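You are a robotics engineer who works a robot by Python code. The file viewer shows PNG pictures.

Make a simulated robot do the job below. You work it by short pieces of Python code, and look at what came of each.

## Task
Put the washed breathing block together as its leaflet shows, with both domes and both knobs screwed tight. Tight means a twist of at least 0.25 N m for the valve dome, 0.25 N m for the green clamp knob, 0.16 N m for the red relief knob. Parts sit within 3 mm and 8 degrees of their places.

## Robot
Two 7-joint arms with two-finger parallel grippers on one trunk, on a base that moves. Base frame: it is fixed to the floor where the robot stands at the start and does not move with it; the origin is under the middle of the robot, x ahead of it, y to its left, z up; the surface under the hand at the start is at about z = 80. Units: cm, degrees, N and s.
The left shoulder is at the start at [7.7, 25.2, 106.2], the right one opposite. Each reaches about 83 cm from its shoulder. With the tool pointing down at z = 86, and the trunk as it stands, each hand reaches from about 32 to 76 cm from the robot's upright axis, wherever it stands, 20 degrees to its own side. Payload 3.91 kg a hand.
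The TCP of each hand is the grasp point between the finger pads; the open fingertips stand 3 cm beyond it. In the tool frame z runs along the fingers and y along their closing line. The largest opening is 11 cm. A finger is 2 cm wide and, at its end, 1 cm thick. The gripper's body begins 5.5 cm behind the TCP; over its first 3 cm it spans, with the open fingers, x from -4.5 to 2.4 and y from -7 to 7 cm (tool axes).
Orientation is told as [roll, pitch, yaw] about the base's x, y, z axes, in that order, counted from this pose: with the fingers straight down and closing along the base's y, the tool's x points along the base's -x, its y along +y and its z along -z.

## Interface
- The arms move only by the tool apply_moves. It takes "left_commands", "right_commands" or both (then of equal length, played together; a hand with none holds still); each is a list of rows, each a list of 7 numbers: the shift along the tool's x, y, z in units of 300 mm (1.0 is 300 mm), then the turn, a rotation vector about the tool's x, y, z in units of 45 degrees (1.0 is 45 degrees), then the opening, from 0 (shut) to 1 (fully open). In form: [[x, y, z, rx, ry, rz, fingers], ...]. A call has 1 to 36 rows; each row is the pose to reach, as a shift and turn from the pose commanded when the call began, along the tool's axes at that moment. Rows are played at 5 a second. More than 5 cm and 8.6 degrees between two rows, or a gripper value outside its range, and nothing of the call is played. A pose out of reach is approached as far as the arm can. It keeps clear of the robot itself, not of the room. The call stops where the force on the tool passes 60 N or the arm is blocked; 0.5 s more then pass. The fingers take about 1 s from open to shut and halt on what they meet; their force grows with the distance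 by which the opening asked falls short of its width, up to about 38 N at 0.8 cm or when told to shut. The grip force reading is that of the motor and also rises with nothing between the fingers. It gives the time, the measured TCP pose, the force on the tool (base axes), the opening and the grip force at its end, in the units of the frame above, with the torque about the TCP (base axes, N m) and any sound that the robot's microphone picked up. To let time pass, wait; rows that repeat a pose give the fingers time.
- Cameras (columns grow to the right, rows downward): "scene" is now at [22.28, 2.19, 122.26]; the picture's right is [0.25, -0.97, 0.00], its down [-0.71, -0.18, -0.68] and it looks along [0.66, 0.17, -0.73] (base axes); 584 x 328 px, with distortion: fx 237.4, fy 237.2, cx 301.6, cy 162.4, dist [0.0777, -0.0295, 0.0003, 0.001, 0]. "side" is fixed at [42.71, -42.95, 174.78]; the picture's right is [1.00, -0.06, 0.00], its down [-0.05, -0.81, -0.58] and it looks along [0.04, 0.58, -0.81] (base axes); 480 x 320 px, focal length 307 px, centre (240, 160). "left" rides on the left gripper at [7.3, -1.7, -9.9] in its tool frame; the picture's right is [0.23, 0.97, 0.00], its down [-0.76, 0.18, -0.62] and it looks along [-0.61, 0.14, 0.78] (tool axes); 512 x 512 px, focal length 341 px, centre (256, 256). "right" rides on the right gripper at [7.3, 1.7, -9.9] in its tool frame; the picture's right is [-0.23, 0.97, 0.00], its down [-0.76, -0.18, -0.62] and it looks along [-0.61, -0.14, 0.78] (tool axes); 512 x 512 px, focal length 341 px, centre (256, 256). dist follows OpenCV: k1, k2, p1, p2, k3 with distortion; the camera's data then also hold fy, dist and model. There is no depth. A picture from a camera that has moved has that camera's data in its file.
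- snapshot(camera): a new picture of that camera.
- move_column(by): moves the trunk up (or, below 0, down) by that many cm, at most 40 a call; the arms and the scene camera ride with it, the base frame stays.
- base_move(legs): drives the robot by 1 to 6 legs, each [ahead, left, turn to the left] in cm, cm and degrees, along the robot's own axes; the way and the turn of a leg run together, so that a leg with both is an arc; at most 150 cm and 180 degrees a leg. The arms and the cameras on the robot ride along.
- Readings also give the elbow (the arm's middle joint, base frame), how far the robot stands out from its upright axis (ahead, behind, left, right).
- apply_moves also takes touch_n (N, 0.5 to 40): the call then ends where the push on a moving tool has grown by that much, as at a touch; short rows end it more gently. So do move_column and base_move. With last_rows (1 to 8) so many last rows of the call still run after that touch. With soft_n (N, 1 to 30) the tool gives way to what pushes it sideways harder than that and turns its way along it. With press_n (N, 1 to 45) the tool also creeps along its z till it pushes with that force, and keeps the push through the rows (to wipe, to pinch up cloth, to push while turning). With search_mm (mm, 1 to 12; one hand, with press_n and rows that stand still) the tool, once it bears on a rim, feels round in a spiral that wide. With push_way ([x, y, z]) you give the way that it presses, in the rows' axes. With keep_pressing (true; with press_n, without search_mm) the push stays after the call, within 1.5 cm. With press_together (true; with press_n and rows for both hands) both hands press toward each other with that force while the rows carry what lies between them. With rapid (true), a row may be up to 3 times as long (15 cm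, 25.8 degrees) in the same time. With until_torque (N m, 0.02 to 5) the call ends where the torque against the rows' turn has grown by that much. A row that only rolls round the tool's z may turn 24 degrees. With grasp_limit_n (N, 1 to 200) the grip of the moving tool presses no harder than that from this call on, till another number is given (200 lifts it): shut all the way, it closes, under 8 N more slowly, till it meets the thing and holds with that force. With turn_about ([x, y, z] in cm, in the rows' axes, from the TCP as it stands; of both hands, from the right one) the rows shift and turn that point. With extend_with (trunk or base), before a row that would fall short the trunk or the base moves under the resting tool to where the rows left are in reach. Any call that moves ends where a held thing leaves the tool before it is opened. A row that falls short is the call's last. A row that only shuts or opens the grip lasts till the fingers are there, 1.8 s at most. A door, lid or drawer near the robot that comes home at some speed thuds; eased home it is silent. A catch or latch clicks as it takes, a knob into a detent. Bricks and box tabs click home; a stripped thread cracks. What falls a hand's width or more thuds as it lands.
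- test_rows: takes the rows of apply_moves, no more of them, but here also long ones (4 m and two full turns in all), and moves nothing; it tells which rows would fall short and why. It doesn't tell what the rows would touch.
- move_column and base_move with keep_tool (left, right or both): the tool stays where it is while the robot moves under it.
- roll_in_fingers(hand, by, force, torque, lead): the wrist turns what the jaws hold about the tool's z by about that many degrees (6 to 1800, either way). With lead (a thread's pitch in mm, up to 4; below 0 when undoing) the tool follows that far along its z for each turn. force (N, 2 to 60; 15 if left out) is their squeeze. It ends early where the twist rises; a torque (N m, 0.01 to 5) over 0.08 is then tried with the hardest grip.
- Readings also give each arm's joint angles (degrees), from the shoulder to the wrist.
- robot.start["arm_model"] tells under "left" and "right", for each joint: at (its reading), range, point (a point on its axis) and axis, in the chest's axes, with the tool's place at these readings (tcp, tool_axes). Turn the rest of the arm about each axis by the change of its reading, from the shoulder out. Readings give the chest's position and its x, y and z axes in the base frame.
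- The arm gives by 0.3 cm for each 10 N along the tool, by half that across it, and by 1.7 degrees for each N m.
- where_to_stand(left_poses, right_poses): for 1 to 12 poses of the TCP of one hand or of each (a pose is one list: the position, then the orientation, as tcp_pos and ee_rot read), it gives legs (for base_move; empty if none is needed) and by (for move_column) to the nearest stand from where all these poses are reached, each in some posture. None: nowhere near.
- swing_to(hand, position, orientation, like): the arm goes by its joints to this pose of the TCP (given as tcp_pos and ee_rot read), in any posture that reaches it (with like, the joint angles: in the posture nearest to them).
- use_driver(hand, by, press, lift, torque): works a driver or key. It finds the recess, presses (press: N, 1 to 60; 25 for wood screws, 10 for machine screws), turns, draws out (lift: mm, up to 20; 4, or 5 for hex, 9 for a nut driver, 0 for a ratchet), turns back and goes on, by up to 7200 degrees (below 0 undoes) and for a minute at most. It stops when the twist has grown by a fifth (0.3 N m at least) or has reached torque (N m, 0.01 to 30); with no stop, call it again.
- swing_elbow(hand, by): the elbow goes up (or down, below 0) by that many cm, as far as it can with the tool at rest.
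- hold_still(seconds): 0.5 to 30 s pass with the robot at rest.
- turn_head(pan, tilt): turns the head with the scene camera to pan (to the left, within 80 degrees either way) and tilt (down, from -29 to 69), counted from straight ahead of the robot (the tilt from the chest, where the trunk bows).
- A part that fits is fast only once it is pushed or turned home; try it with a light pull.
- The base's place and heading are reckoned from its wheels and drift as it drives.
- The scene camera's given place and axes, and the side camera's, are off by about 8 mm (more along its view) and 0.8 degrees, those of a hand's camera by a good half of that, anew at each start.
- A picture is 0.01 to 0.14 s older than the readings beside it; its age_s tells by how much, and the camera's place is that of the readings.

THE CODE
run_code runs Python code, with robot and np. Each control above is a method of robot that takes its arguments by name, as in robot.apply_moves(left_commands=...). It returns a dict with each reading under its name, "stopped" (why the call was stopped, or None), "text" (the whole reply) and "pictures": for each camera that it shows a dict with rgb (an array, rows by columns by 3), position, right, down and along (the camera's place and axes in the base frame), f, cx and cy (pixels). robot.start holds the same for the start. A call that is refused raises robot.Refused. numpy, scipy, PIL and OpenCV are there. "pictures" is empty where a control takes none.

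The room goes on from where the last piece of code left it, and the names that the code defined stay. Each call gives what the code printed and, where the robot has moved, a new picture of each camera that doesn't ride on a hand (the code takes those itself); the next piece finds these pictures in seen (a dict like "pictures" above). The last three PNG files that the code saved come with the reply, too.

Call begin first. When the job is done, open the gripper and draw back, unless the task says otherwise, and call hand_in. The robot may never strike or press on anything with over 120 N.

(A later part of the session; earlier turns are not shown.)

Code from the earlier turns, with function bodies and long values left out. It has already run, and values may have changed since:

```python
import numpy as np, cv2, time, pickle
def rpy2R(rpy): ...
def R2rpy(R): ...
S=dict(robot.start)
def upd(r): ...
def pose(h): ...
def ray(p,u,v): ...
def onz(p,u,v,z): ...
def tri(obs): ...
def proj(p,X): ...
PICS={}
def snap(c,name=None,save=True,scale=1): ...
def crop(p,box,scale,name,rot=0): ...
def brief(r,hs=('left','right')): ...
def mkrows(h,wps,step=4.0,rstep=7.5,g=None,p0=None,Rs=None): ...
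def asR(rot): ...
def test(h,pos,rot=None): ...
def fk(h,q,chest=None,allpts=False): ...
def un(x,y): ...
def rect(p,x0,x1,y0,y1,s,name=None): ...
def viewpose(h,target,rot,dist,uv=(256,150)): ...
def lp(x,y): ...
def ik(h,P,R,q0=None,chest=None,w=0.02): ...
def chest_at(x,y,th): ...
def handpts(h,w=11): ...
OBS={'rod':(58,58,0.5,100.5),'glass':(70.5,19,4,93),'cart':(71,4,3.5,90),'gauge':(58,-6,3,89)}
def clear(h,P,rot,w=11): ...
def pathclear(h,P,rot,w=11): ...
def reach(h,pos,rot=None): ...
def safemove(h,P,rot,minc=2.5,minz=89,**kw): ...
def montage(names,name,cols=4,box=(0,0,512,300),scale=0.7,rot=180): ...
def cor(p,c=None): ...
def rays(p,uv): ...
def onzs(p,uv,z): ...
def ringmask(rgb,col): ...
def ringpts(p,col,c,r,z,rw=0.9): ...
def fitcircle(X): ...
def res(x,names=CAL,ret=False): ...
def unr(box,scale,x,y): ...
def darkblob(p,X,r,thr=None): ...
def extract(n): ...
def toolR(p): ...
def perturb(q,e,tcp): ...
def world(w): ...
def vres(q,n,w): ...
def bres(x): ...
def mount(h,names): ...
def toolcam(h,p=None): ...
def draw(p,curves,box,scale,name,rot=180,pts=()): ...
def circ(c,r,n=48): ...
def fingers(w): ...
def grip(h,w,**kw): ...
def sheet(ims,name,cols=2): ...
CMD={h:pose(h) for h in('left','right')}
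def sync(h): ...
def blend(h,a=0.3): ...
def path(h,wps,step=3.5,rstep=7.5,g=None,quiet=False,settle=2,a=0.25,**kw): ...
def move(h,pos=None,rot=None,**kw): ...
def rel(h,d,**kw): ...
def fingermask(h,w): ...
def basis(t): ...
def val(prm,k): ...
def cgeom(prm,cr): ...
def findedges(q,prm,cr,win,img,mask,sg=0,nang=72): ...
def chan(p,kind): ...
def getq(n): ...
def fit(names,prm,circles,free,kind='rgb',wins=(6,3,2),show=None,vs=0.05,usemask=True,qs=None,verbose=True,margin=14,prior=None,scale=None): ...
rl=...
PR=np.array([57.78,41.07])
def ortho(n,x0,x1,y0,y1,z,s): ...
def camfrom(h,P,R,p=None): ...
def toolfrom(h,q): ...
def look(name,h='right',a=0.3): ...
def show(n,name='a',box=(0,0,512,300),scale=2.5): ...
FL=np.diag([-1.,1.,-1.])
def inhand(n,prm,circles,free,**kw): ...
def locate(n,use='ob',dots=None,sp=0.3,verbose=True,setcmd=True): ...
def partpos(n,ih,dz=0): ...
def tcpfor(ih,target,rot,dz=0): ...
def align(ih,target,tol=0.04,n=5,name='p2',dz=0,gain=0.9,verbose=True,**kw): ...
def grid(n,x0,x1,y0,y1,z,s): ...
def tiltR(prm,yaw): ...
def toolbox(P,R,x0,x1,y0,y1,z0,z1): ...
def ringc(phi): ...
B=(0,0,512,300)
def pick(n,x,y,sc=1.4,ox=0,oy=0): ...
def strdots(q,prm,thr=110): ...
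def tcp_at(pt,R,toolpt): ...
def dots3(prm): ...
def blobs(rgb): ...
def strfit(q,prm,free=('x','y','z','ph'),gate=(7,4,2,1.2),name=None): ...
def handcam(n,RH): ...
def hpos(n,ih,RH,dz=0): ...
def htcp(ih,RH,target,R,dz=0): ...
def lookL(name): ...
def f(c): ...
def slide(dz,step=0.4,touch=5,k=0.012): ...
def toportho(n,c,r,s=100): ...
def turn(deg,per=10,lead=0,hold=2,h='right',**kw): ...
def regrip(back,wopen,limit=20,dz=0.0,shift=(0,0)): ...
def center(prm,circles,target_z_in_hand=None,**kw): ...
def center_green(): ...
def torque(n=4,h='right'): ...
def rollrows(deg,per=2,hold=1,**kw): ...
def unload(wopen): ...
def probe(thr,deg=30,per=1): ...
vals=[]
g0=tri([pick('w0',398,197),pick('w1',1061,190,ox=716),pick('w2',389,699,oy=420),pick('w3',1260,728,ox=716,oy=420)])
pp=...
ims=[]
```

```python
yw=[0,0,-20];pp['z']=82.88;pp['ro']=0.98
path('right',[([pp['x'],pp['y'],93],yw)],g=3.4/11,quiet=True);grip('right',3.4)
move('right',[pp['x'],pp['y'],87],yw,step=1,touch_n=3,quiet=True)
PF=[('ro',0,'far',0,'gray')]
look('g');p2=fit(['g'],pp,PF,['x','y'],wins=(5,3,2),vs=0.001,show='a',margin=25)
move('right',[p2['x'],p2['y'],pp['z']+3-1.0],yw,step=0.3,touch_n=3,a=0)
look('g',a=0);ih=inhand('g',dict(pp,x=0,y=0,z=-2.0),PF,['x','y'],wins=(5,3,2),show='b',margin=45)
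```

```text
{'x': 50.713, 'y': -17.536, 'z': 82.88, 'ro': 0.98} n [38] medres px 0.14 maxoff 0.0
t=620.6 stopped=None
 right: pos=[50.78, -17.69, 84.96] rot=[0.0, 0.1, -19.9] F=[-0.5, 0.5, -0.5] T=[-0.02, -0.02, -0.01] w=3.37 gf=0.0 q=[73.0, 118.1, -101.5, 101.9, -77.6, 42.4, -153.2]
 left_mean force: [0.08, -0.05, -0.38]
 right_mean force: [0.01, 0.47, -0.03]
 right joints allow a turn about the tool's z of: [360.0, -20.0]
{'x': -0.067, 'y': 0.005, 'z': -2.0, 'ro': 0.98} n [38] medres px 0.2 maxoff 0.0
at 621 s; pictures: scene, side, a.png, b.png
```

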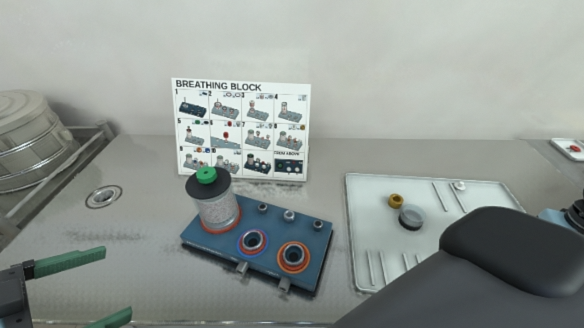

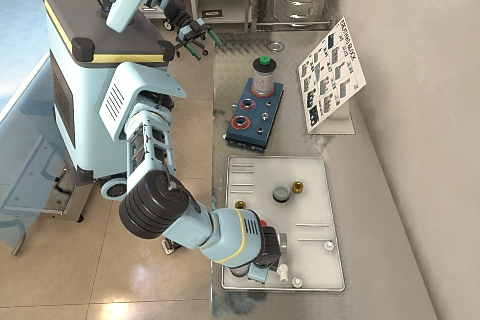

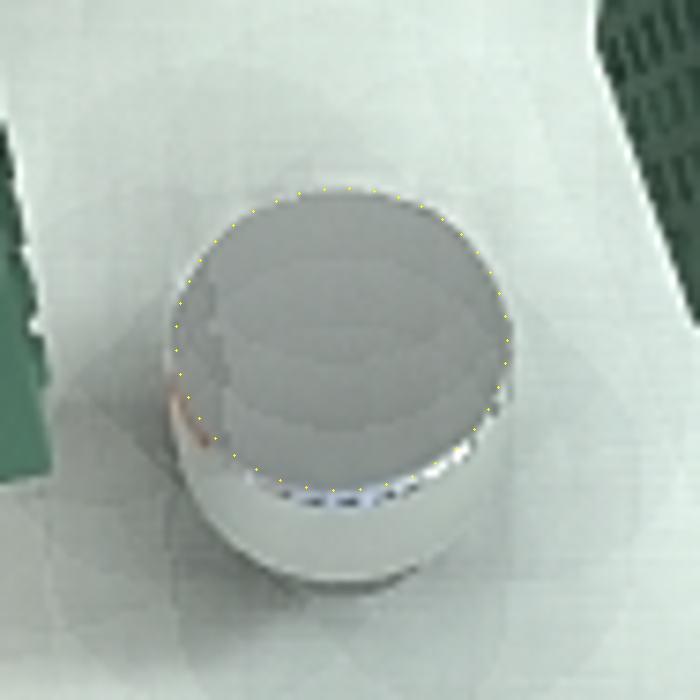

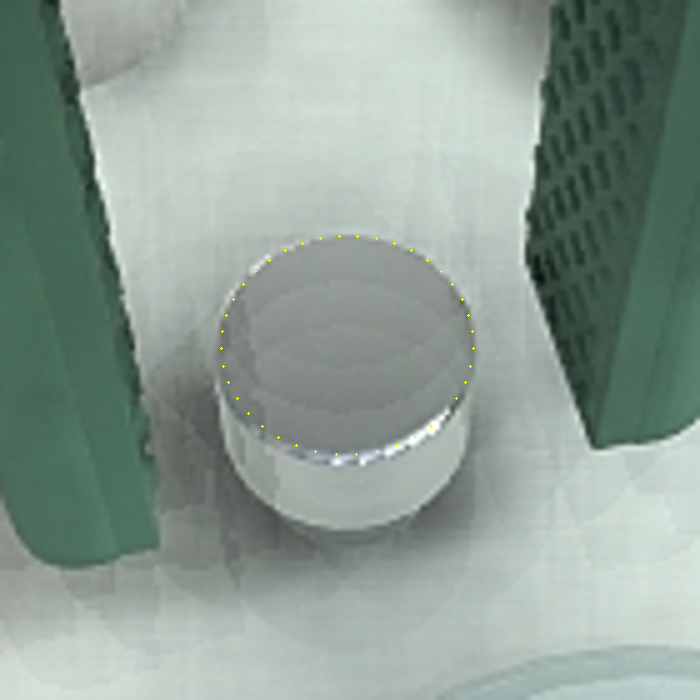

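```python
P,R=CMD['right'];rel('right',R@FL@np.array([ih['x']*0.8,ih['y']+0.04,0]),quiet=True,a=0)
r=grip('right',0,grasp_limit_n=12);brief(r,('right',))
rel('right',[0,0,2],step=0.6,quiet=True)
rel('right',[0,0,9],step=2,quiet=True)
path('right',[([58,0,97],[0,0,-20]),([60,20,97],[0,0,-20])],quiet=True)
look('h1');ih=inhand('h1',dict(ih,x=0,y=-0.04),PF,['x','y'],wins=(4,3,2),show='a',margin=40)
Rt=rpy2R([0,0,-20]);HP=2.5;ZR=86.95
path('right',[([58,36,96],Rt),(tcpfor(ih,[*PR,ZR+HP+3],Rt),Rt)],step=2.5,quiet=True)
look('p1');locate('p1',use='b')
RL=[('ro',-0.15,'far',-1,'gray')]
fit(['p1'],rl,RL,['x','y'],wins=(4,2),vs=0.001)
move('right',tcpfor(ih,[*PR,ZR+HP+0.6],Rt),Rt,step=0.6,touch_n=3,a=0)
look('p2',a=0);locate('p2',use='b');print(partpos('p2',ih,-HP)-[*PR,ZR]);show('p2','b')
pl=lookL('L5');c=partpos('p2',ih,-HP)
draw(pl['best'],[circ(c,0.68,24),circ([*PR,ZR-0.15],1.32,30),circ([*PR,ZR],0.78,24)],(205,65,265,135),14,'c')
```

```text
t=622.9 stopped=None
 right: pos=[50.76, -17.51, 84.8] rot=[0.0, 0.1, -19.9] F=[-0.1, -0.3, -0.2] T=[0.0, -0.04, -0.01] w=2.02 gf=9.6 q=[72.9, 118.1, -101.4, 102.1, -77.8, 42.4, -153.0]
 left_mean force: [-0.04, -0.02, 0.22]
 right_mean force: [-0.17, -0.05, -0.16]
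 right joints allow a turn about the tool's z of: [360.0, -20.0]
{'x': -0.039, 'y': -0.028, 'z': -2.0, 'ro': 0.98} n [17] medres px 0.03 maxoff 0.0
locate p1 shift [ 0.04 -0.01 -0.02] rot [ 0.   -0.   -0.03] {} ['g', 'e'] res 0.01
{'x': 57.819, 'y': 41.097, 'z': 86.942, 'ri': 0.75, 'ro': 1.323} n [23] medres px 0.18 maxoff 0.0
t=633.0 stopped=None
 right: pos=[57.82, 41.11, 91.94] rot=[0.0, 0.1, -19.9] F=[-0.2, 0.4, -0.4] T=[0.01, -0.01, 0.04] w=2.02 gf=10.4 q=[83.3, 39.5, -65.4, 103.5, -109.8, 100.1, -72.0]
 left_mean force: [-0.38, -0.21, -0.36]
 right_mean force: [0.11, -0.38, -0.33]
 right joints allow a turn about the tool's z of: [250.0, -100.0]
locate p2 shift [ 0.05 -0.01 -0.04] rot [ 0. -0. -0.] {} ['g', 'e'] res 0.0
[ 0.04 -0.01  0.56]
at 633 s; pictures: scene, side, a.png, b.png, c.png
```

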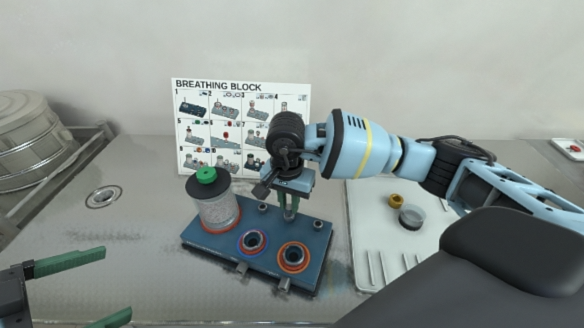

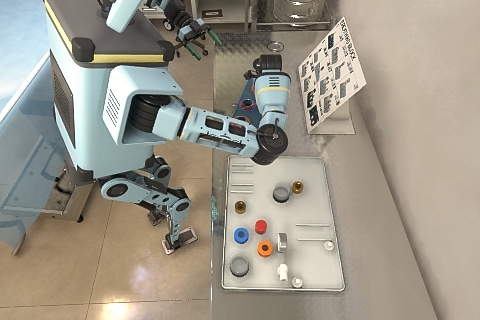

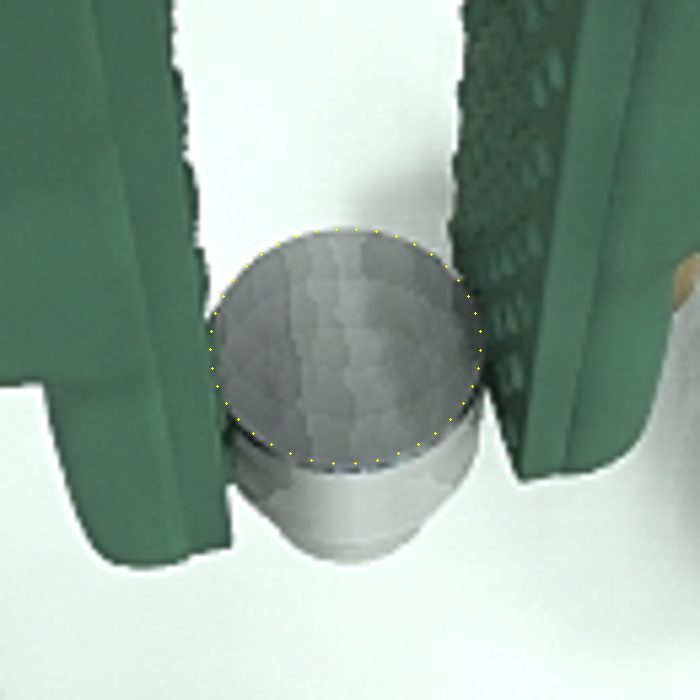

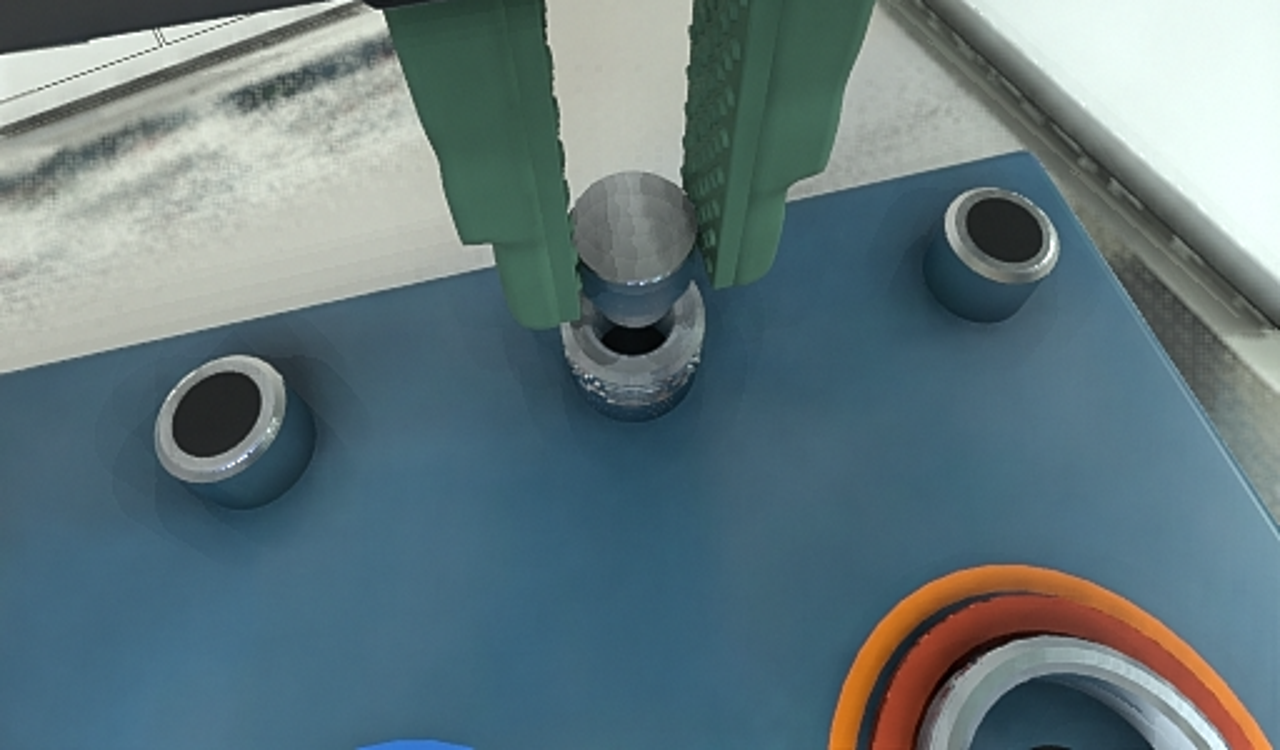

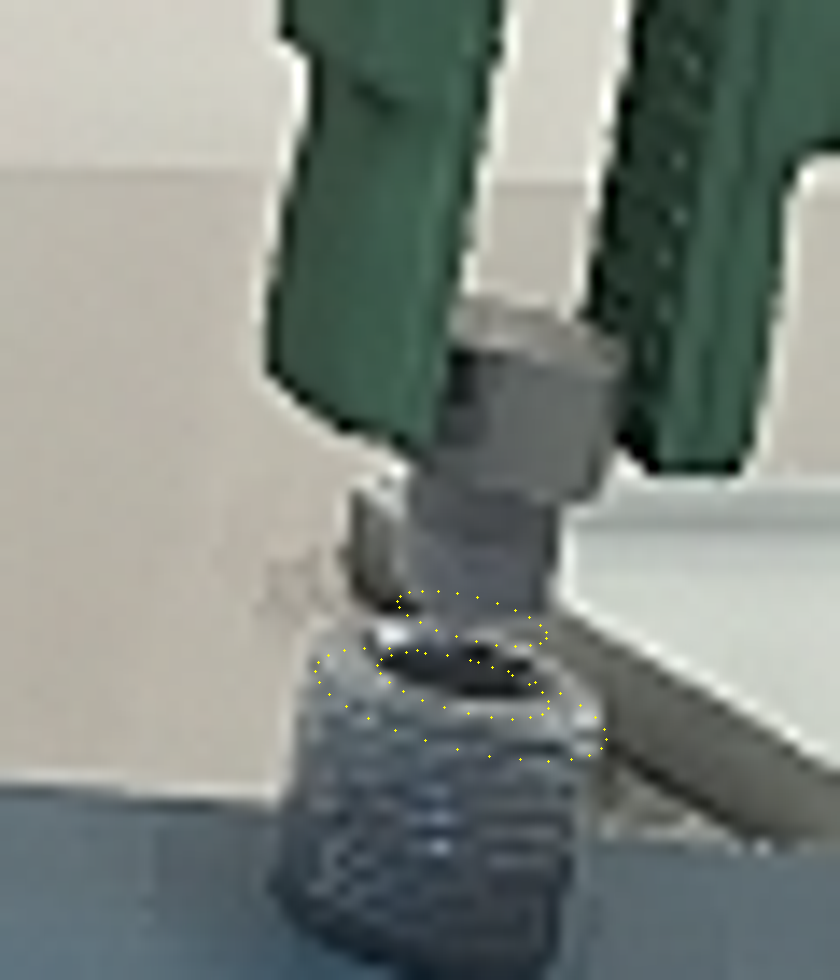

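```python
r=rel('right',[-0.02,0.02,-2.0],step=0.1,touch_n=2.5,a=0)
look('p2',a=0);locate('p2',use='b');print(partpos('p2',ih,0)-[*PR,ZR])
lookL('L5');show('L5','c',box=(205,60,265,130),scale=14)
```

```text
t=637.7 stopped=stopped in row 21 (right hand): the force on the tool changed by as much as was asked; the commanded pose now lies on the row's line, as far along as the tool got
 right: pos=[57.92, 41.26, 90.23] rot=[0.0, 0.1, -19.9] F=[0.6, -0.1, -0.1] T=[0.01, -0.03, -0.01] w=2.02 gf=10.1 q=[81.9, 39.3, -66.3, 102.8, -111.3, 98.4, -72.5]
 right joints allow a turn about the tool's z of: [250.0, -100.0]
 stopped in row 21 (right hand): the force on the tool changed by as much as was asked; the commanded pose now lies on the row's line, as far along as the tool got
locate p2 shift [-0.11 -0.13  0.11] rot [-0.    0.    0.01] {} ['g', 'e'] res 0.01
[-0.02  0.04  1.39]
at 638 s; pictures: scene, side, c.png
```

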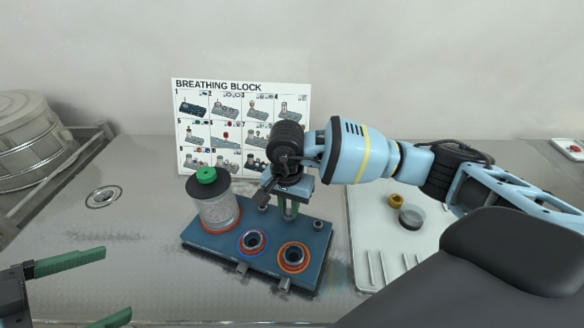

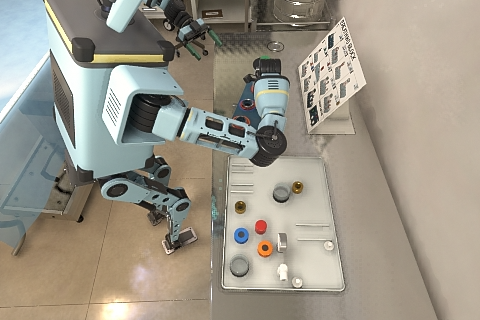

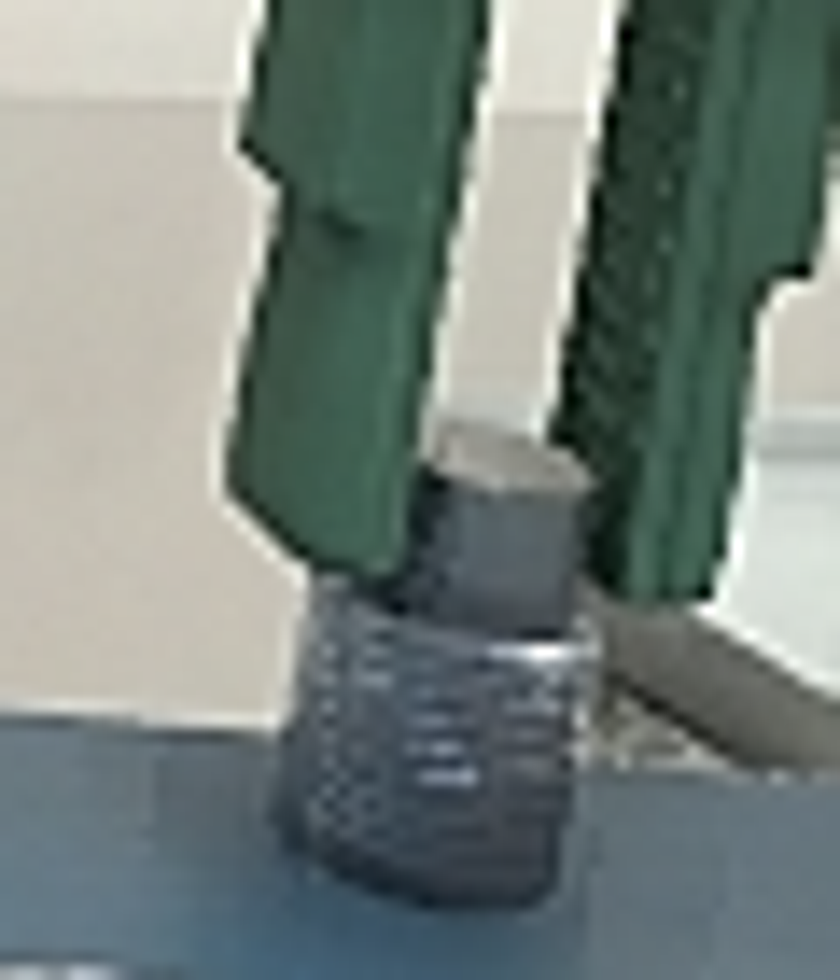

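```python
rel('right',[0,-0.02,-0.03],quiet=True,a=0)
grip('right',3.6)
rel('right',[0,0,5],step=1.5,quiet=True)
look('k9');locate('k9',use='b');fit(['k9'],dict(pp,x=PR[0],y=PR[1],z=88.3),PF,['x','y'],wins=(4,2),vs=0.001)
path('right',[([59,25,99],[0,0,-20]),([57,5,97],[0,0,-20]),([52.5,-3,94],[0,0,-20])],g=7/11,quiet=True);look('w0')
move('right',[52.5,-3,93],[0,0,-100],quiet=True);look('w1')
move('right',[54,2,91],[0,-35,-100],quiet=True);look('w2')
montage(['k9','w0','w1','w2'],'a',cols=2,scale=1.4)
```

```text
locate k9 shift [-0.08  0.   -0.04] rot [-0.    0.    0.01] {} ['g', 'e'] res 0.0
{'x': 57.837, 'y': 41.057, 'z': 88.3, 'ro': 0.98} n [37] medres px 0.39 maxoff 0.0
at 648 s; pictures: scene, side, a.png
```

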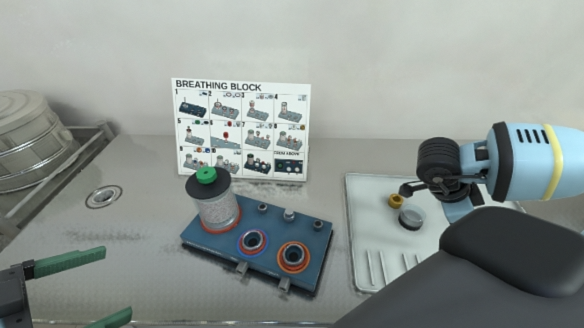

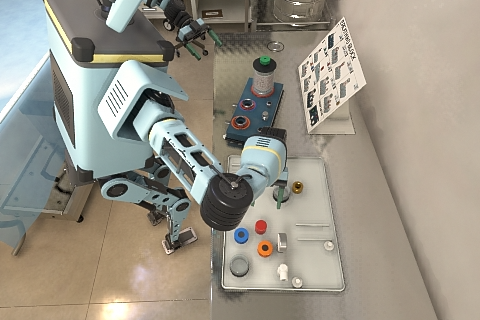

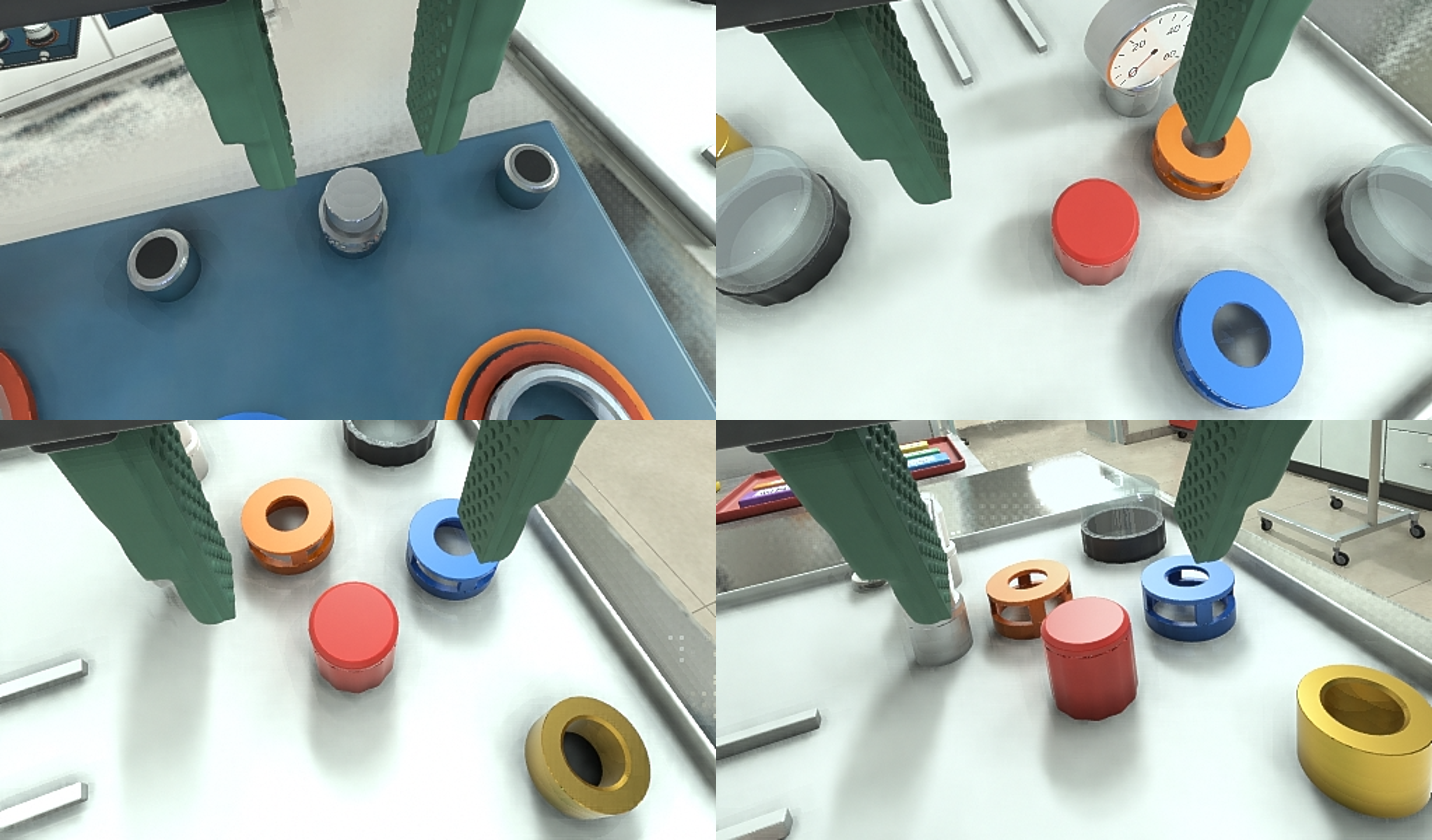

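```python
RK=[('ro',0,'far',-1,'red'),('rb','t','near',-1,'red')]
g0=tri([pick('w0',1096,219,ox=716),pick('w1',354,620,oy=420),pick('w2',1086,621,ox=716,oy=420)]);print(g0)
rk=fit(['w0','w1','w2'],dict(x=g0[0][0],y=g0[0][1],z=g0[0][2]-0.1,ro=1.72,rb=1.72,t=80.4-g0[0][2]),RK,['x','y','z','ro','rb','t'],wins=(5,3,2),show='a',prior={'rb':0.05})
CG=lambda k:[('ro',0,'far',-1,k),('ro','t','near',-1,k),('ri',0,'near',1,'gray')]
oc=fit(['w1','w2','v0','v1'],dict(x=52.86,y=-10.93,z=82.68,ro=2.25,ri=1.0,t=-2.3),CG('yel')[:2],['x','y','z','ro','t'],wins=(5,3,2))
c=onz(getq('w0'),*unr(B,1.4,1241-716,335),82.68)
bc=fit(['w0','w1','w2','v1'],dict(x=c[0],y=c[1],z=82.68,ro=2.25,ri=1.0,t=-2.3),CG('blue')[:2],['x','y','z','ro','t'],wins=(5,3,2),show='b')
```

```text
(array([52.25, -3.88, 83.65]), [0.05, 0.02, 0.04])
{'x': 52.273, 'y': -3.844, 'z': 83.66, 'ro': 1.822, 'rb': 1.809, 't': -3.377} n [70, 69, 67] medres px 0.17 maxoff 0.08
{'x': 53.011, 'y': -10.817, 'z': 82.587, 'ro': 2.284, 'ri': 1.0, 't': -2.211} n [64, 54, 63, 68] medres px 0.13 maxoff 0.09
{'x': 45.855, 'y': -6.203, 'z': 82.583, 'ro': 2.278, 'ri': 1.0, 't': -2.245} n [67, 40, 53, 60] medres px 0.18 maxoff 0.11
at 648 s; pictures: a.png, b.png
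```

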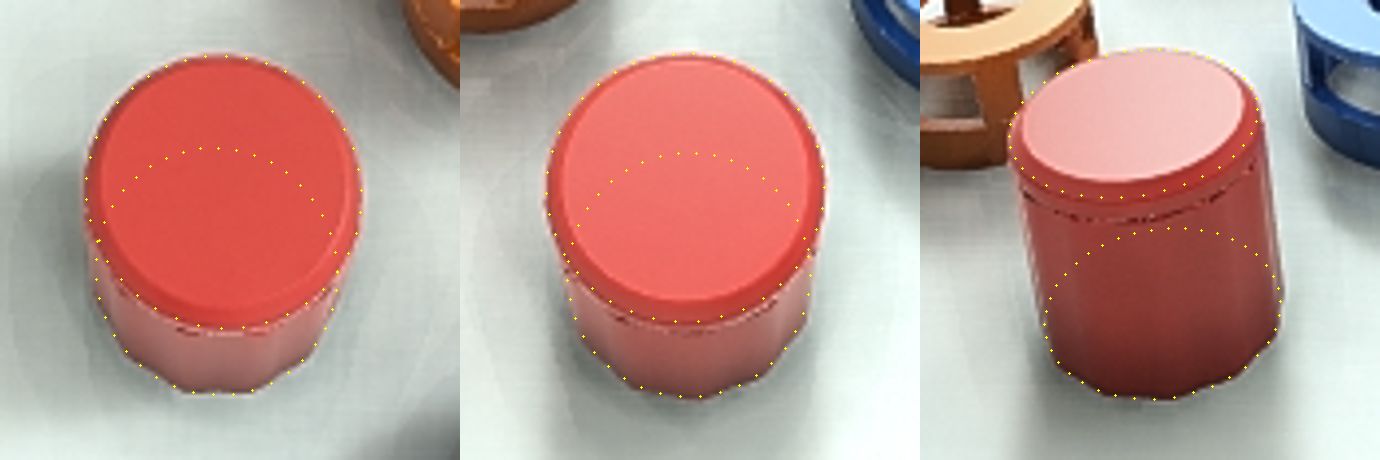

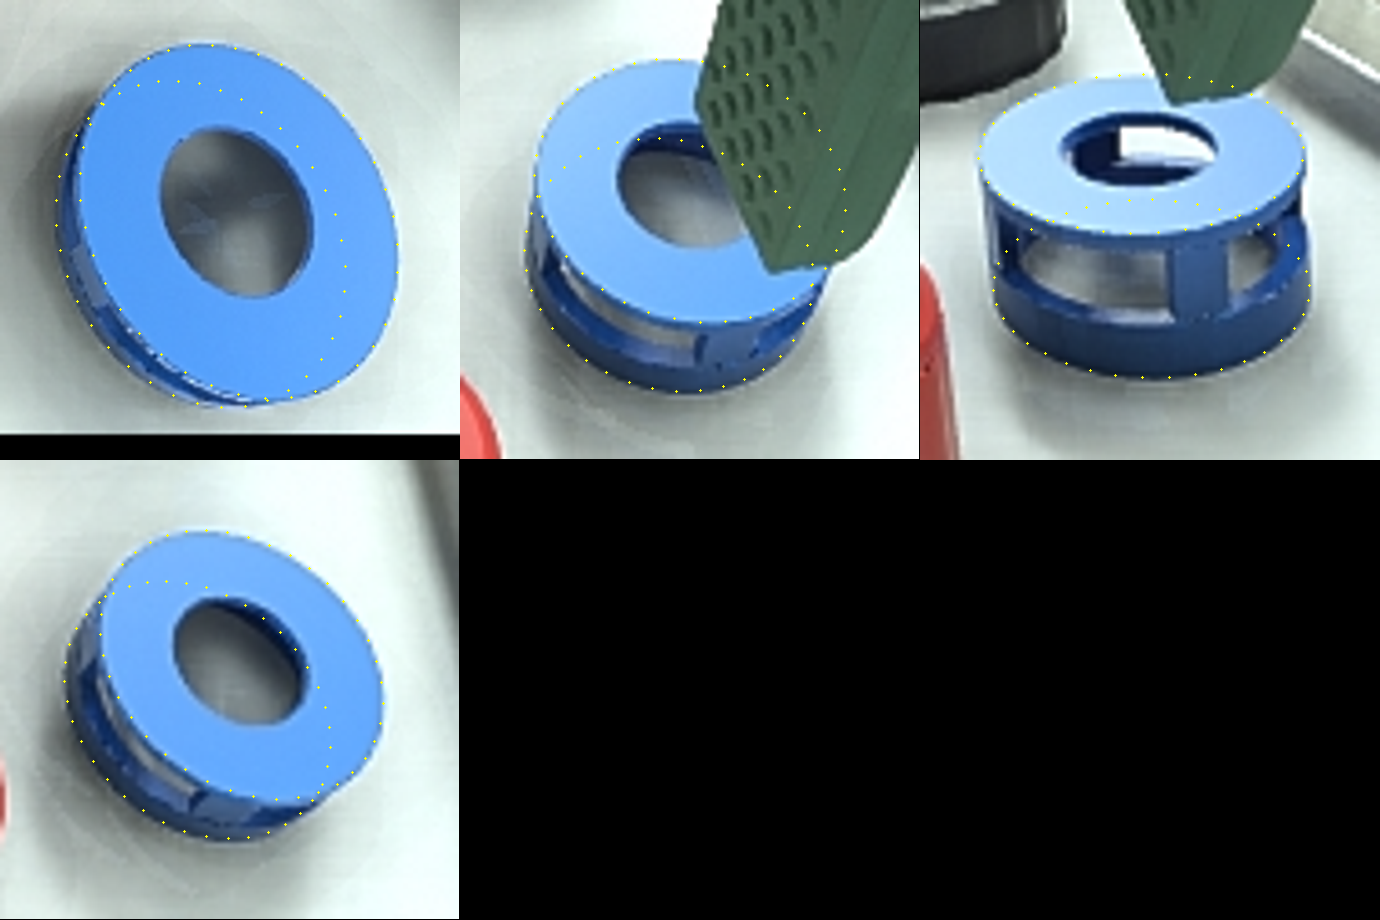

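```python
yw=[0,0,-40]
path('right',[([53,-2,93],[0,0,-60]),([rk['x'],rk['y'],91],yw)],g=5/11,quiet=True)
move('right',[rk['x'],rk['y'],87.6],yw,step=1,touch_n=3,quiet=True)
look('g');k2=fit(['g'],rk,RK,['x','y','z'],wins=(6,3,2),vs=0.001)
move('right',[k2['x'],k2['y'],k2['z']+3-1.85],yw,step=0.3,touch_n=3,a=0,quiet=True)
ih=center(dict(rk,x=0,y=0,z=-1.15),RK,wins=(5,3,2))
r=grip('right',0,grasp_limit_n=18);brief(r,('right',))
rel('right',[0,0,2],step=0.6,quiet=True)
rel('right',[2,2,9],step=2,quiet=True)
path('right',[([60,20,98],[0,0,10])],quiet=True)
look('h1');ih=inhand('h1',dict(ih,x=0,y=-0.04),RK,['x','y','z'],wins=(4,3,2),show='a',margin=20)
Rt=rpy2R([0,0,60]);HR=3.38;PR2=np.array([57.80,41.08])
path('right',[([58,36,99],[0,0,50]),(tcpfor(ih,[*PR2,88.35+HR+2.5],Rt),Rt)],step=2.5,quiet=True)
look('p1');locate('p1',use='b')
move('right',tcpfor(ih,[*PR2,88.35+HR+0.5],Rt),Rt,step=0.6,touch_n=3,a=0)
look('p2',a=0);locate('p2',use='b');print(partpos('p2',ih,-HR)-[*PR2,88.35]);show('p2','b')
pl=lookL('L5');c=partpos('p2',ih,-HR)
draw(pl['best'],[circ(c,1.81,30),circ([*PR2,ZR-0.05],1.32,30)],(200,70,270,150),12,'c')
```

```text
{'x': 52.354, 'y': -3.781, 'z': 83.709, 'ro': 1.822, 'rb': 1.809, 't': -3.377} n [70] medres px 0.32 maxoff 0.0
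{'x': -0.001, 'y': -0.074, 'z': -1.15, 'ro': 1.822, 'rb': 1.809, 't': -3.377} n [58] medres px 0.26 maxoff 0.0
t=656.8 stopped=None
 right: pos=[52.43, -3.82, 84.67] rot=[-0.1, 0.1, -40.2] F=[-0.9, -0.1, 0.2] T=[0.03, -0.02, -0.02] w=3.72 gf=18.6 q=[67.0, 111.1, -88.5, 119.2, -97.1, 47.3, -98.3]
 left_mean force: [0.32, -0.16, -0.24]
 right_mean force: [-0.1, 0.03, 0.12]
 right joints allow a turn about the tool's z of: [270.0, -70.0]
{'x': 0.013, 'y': -0.047, 'z': -1.184, 'ro': 1.822, 'rb': 1.809, 't': -3.377} n [50] medres px 0.22 maxoff 0.0
locate p1 shift [-0.    0.13 -0.17] rot [-0.01 -0.01 -0.01] {'b': 38} [] res 0.19
t=665.8 stopped=None
 right: pos=[57.95, 40.98, 93.48] rot=[0.0, 0.0, 60.1] F=[0.9, 0.1, -0.4] T=[-0.01, -0.04, -0.01] w=3.72 gf=18.9 q=[90.5, 41.4, -72.8, 104.2, -104.6, 96.6, -150.3]
 left_mean force: [-0.06, 0.14, 0.03]
 right_mean force: [0.14, 0.12, -0.25]
 right joints allow a turn about the tool's z of: [330.0, -20.0]
locate p2 shift [ 0.09 -0.08  0.06] rot [-0. -0. -0.] {'b': 30} [] res 0.1
[ 0.1  -0.08  0.55]
at 666 s; pictures: scene, side, a.png, b.png, c.png
```

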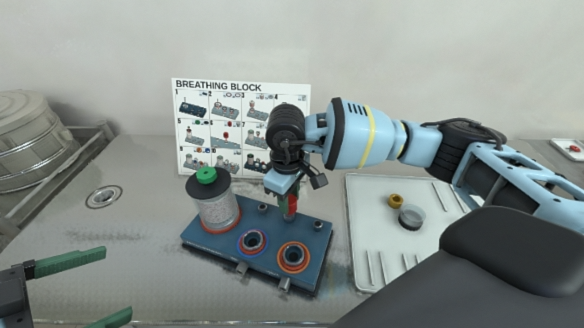

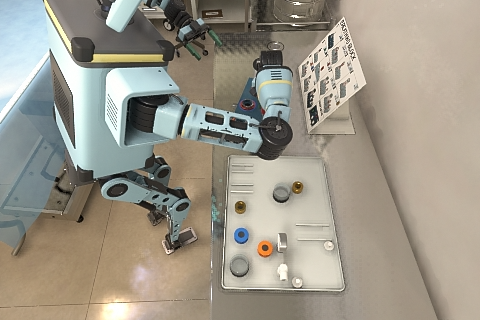

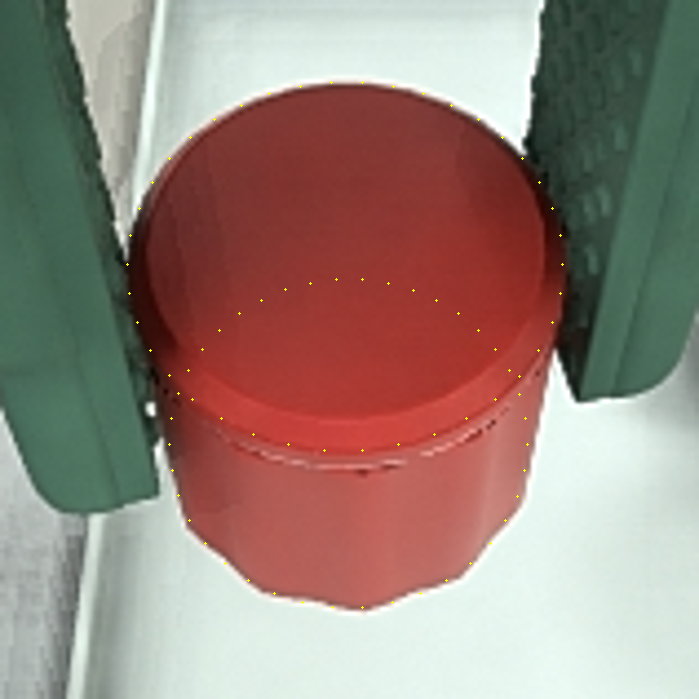

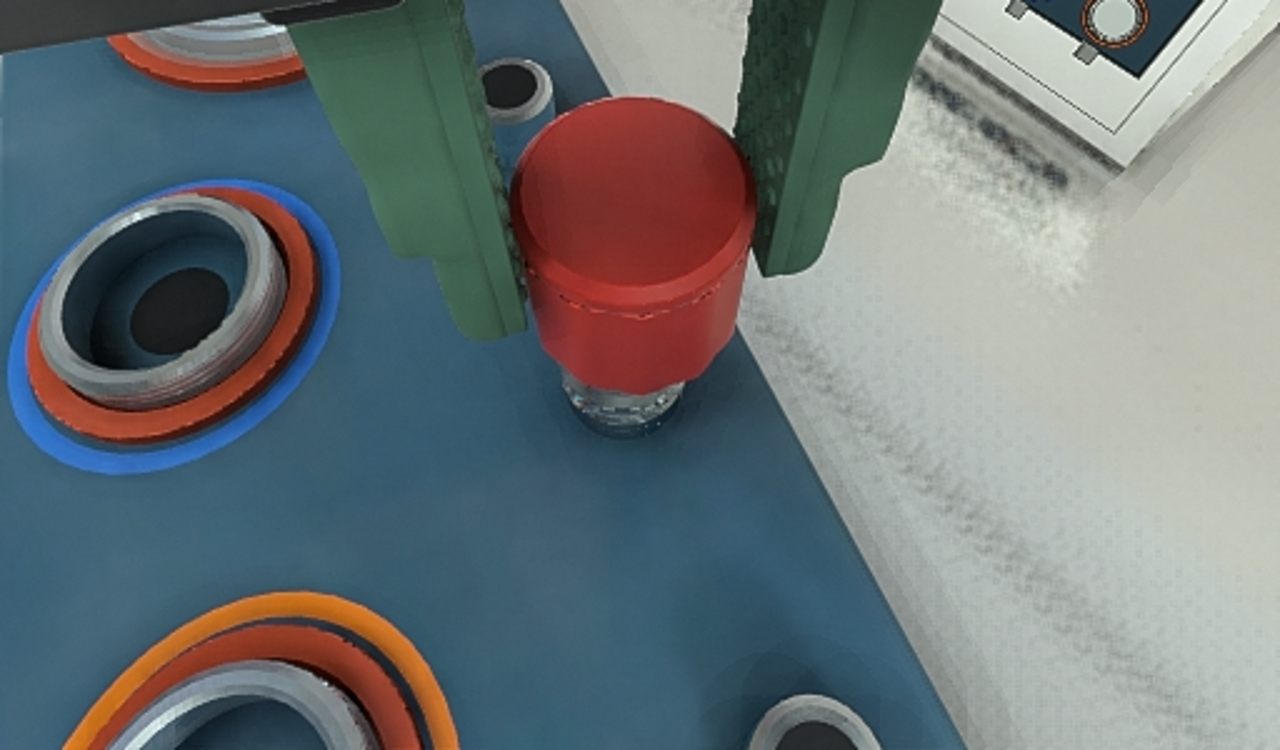

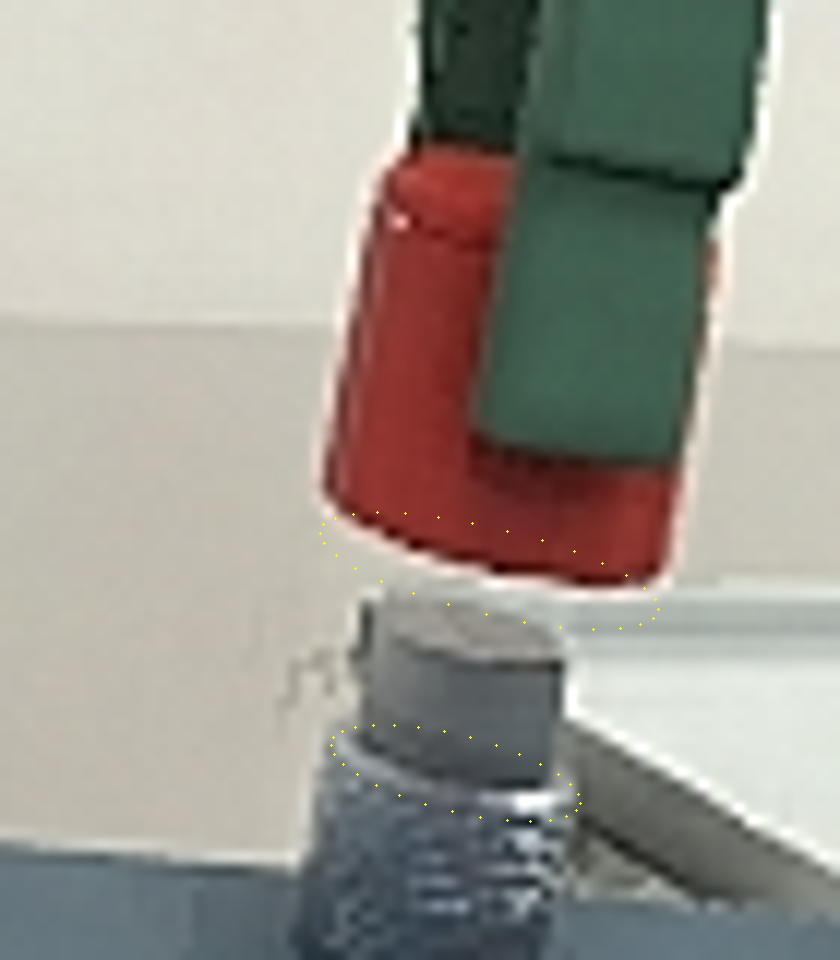

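```python
rel('right',[-0.09,0.07,0],quiet=True,a=0)
r=rel('right',[0,0,-1.5],step=0.15,touch_n=2.5,a=0,quiet=True)
if not r['stopped']:
    align(ih,[*PR2,87.4],dz=-HR,tol=0.05,n=3,use='b')
    r=rel('right',[0,0,-2.2],step=0.08,touch_n=2.5,a=0)
look('p2',a=0);locate('p2',use='b');print(partpos('p2',ih,-HR)-[*PR2,0])
lookL('L5');show('L5','c',box=(200,50,270,130),scale=12)
```

```text
align 0 [-0.01 -0.09  0.18] rpy [-0.03 -0.06 60.12]
align 1 [ 0.01 -0.06 -0.01] rpy [-0.08 -0.05 60.18]
align 2 [-0.1   0.03 -0.01] rpy [-0.03 -0.08 60.17]
t=674.0 stopped=stopped in row 15 (right hand): the force on the tool changed by as much as was asked; the commanded pose now lies on the row's line, as far along as the tool got
 right: pos=[57.84, 41.1, 90.85] rot=[0.0, -0.1, 60.1] F=[-0.8, 1.0, 0.1] T=[0.02, -0.02, 0.0] w=3.67 gf=18.1 q=[88.2, 40.9, -74.2, 103.1, -107.1, 93.9, -150.7]
 right joints allow a turn about the tool's z of: [330.0, -20.0]
 stopped in row 15 (right hand): the force on the tool changed by as much as was asked; the commanded pose now lies on the row's line, as far along as the tool got
locate p2 shift [-0.14  0.    0.09] rot [-0.01  0.01  0.04] {'b': 20} ['g'] res 0.21
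[-0.05  0.01 86.37]
at 674 s; pictures: scene, side, c.png
```

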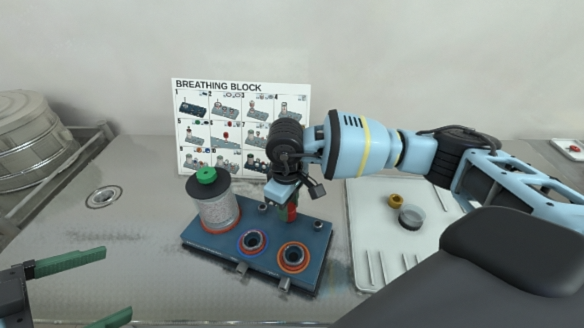

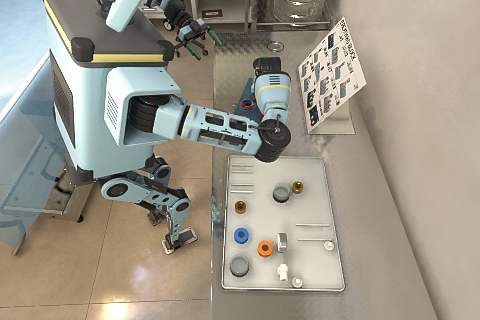

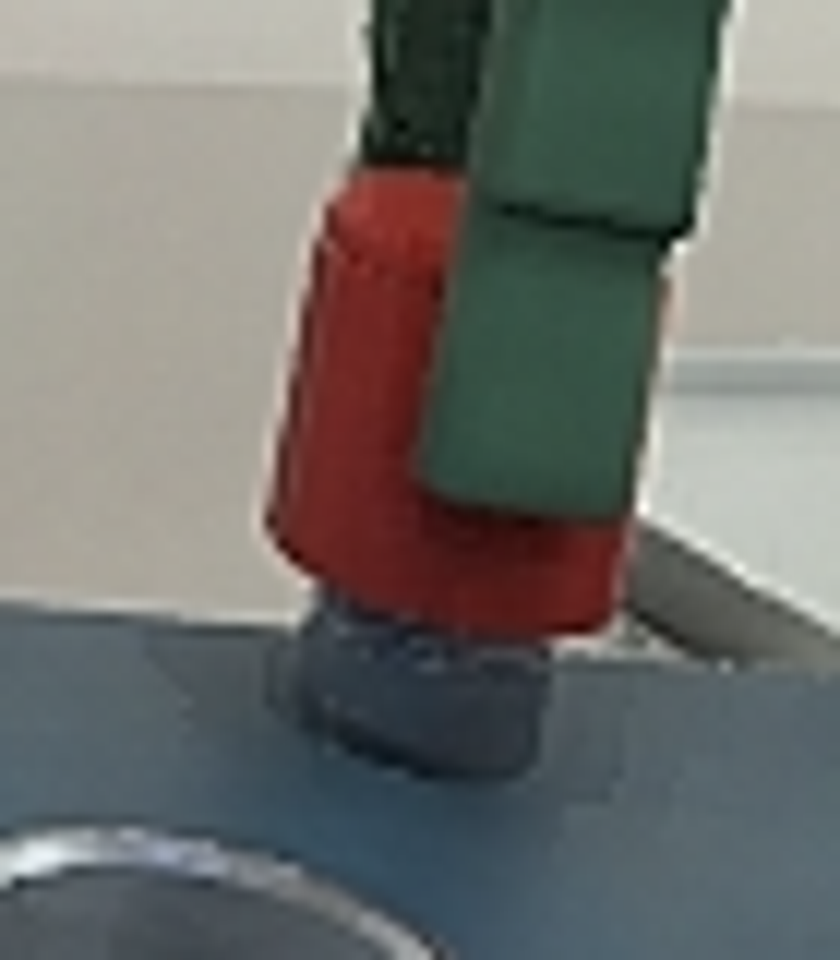

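```python
def measure_red():
    look('cc',a=0);locate('cc',use='b',verbose=False)
    f=fit(['cc'],dict(rk,x=PR2[0],y=PR2[1],z=ZRK),RK,['x','y','z'],wins=(6,3,2),vs=0.001,verbose=False)
    print('red knob',np.round([f['x']-PR2[0],f['y']-PR2[1],f['z']],2),'tcp',PICS['cc']['P']);return f
ZRK=89.7
f=measure_red()
r=turn(300,per=9,press_n=3,until_torque=0.1,hold=1)
if not r['stopped']:
    regrip(300,5.0,dz=0.05);f=measure_red()
show('cc','b')
```

```text
red knob [-0.07  0.01 89.76] tcp [57.71 41.12 90.91]
t=681.2 stopped=None
 right: pos=[57.82, 41.13, 90.67] rot=[0.0, 0.0, 119.5] F=[-0.1, -0.5, 3.3] T=[0.03, -0.02, 0.02] w=3.67 gf=19.2 q=[63.8, 27.4, -39.0, 102.9, -129.6, 116.5, 137.2]
 right joints allow a turn about the tool's z of: [30.0, -320.0]
red knob [-0.06  0.02 89.58] tcp [57.64 41.14 90.68]
at 686 s; pictures: scene, side, b.png
```

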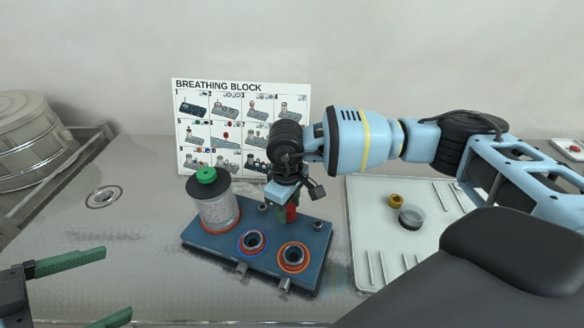

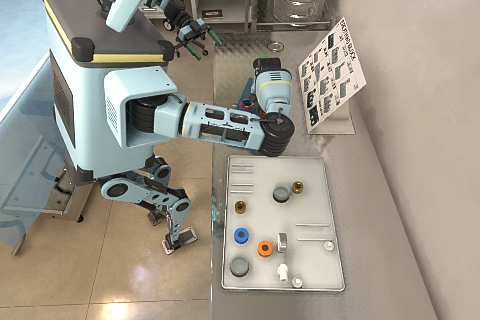

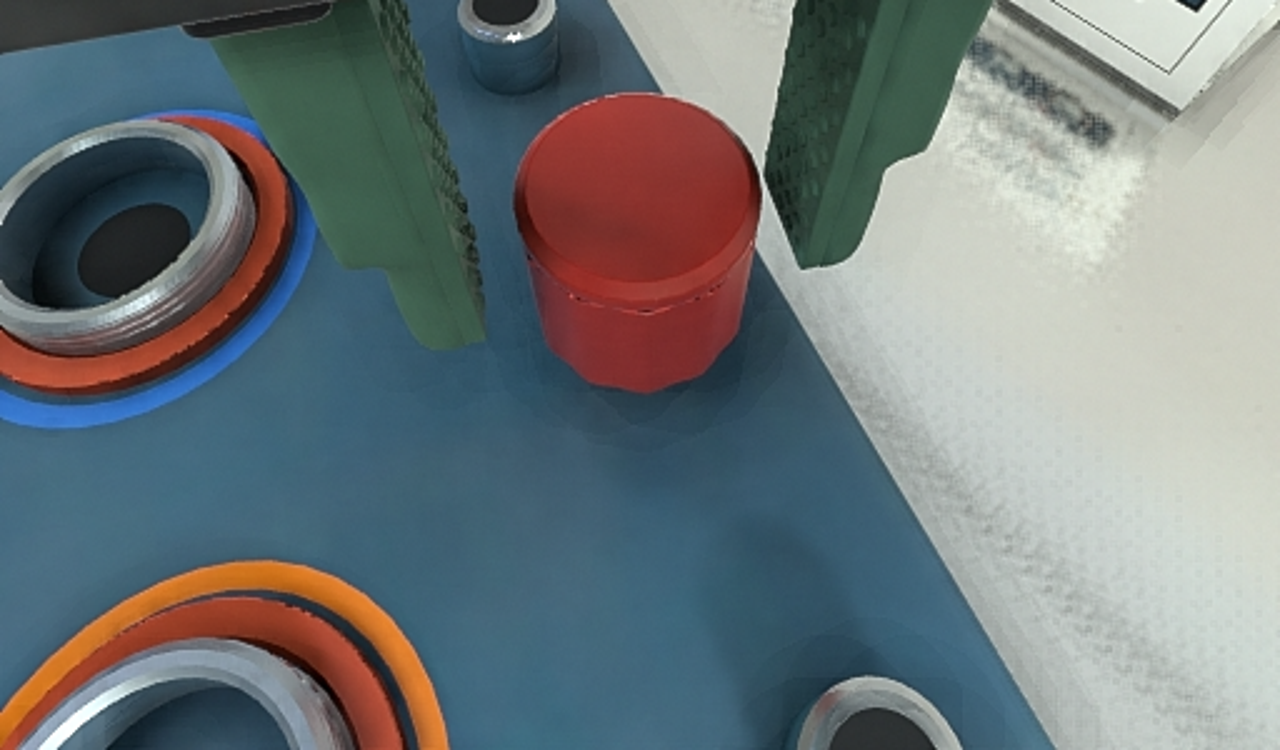

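```python
import inspect
i=center(dict(rk,x=0,y=0,z=-1.1),RK,wins=(5,3,2))
r=grip('right',0,grasp_limit_n=20);brief(r,('right',))
r=turn(280,per=9,press_n=2.5,until_torque=0.1,hold=1);brief(r,('right',))
print(S['right_joint angles'])
```

```text
{'x': 0.004, 'y': -0.108, 'z': -1.1, 'ro': 1.822, 'rb': 1.809, 't': -3.377} n [61] medres px 0.22 maxoff 0.0
t=688.1 stopped=None
 right: pos=[57.86, 41.23, 90.59] rot=[0.0, -0.2, 59.9] F=[-0.4, -0.2, -0.2] T=[-0.01, 0.02, 0.01] w=3.68 gf=17.5 q=[95.2, 42.1, -83.9, 103.2, -102.9, 87.8, -148.9]
 left_mean force: [0.05, 0.12, -0.12]
 right_mean force: [-0.2, 0.21, 0.09]
 right joints allow a turn about the tool's z of: [330.0, -20.0]
t=695.0 stopped=None
 right: pos=[57.79, 41.06, 90.36] rot=[0.1, 0.0, 139.8] F=[-0.4, 1.5, 3.0] T=[0.08, 0.04, 0.05] w=3.68 gf=17.4 q=[74.6, 36.0, -56.0, 102.7, -117.1, 105.0, 124.9]
 right joints allow a turn about the tool's z of: [50.0, -300.0]
t=695.0 stopped=None
 right: pos=[57.79, 41.06, 90.36] rot=[0.1, 0.0, 139.8] F=[-0.4, 1.5, 3.0] T=[0.08, 0.04, 0.05] w=3.68 gf=17.4 q=[74.6, 36.0, -56.0, 102.7, -117.1, 105.0, 124.9]
 right joints allow a turn about the tool's z of: [50.0, -300.0]
[74.6, 36.0, -56.0, 102.7, -117.1, 105.0, 124.9]
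at 695 s; pictures: scene, side
```

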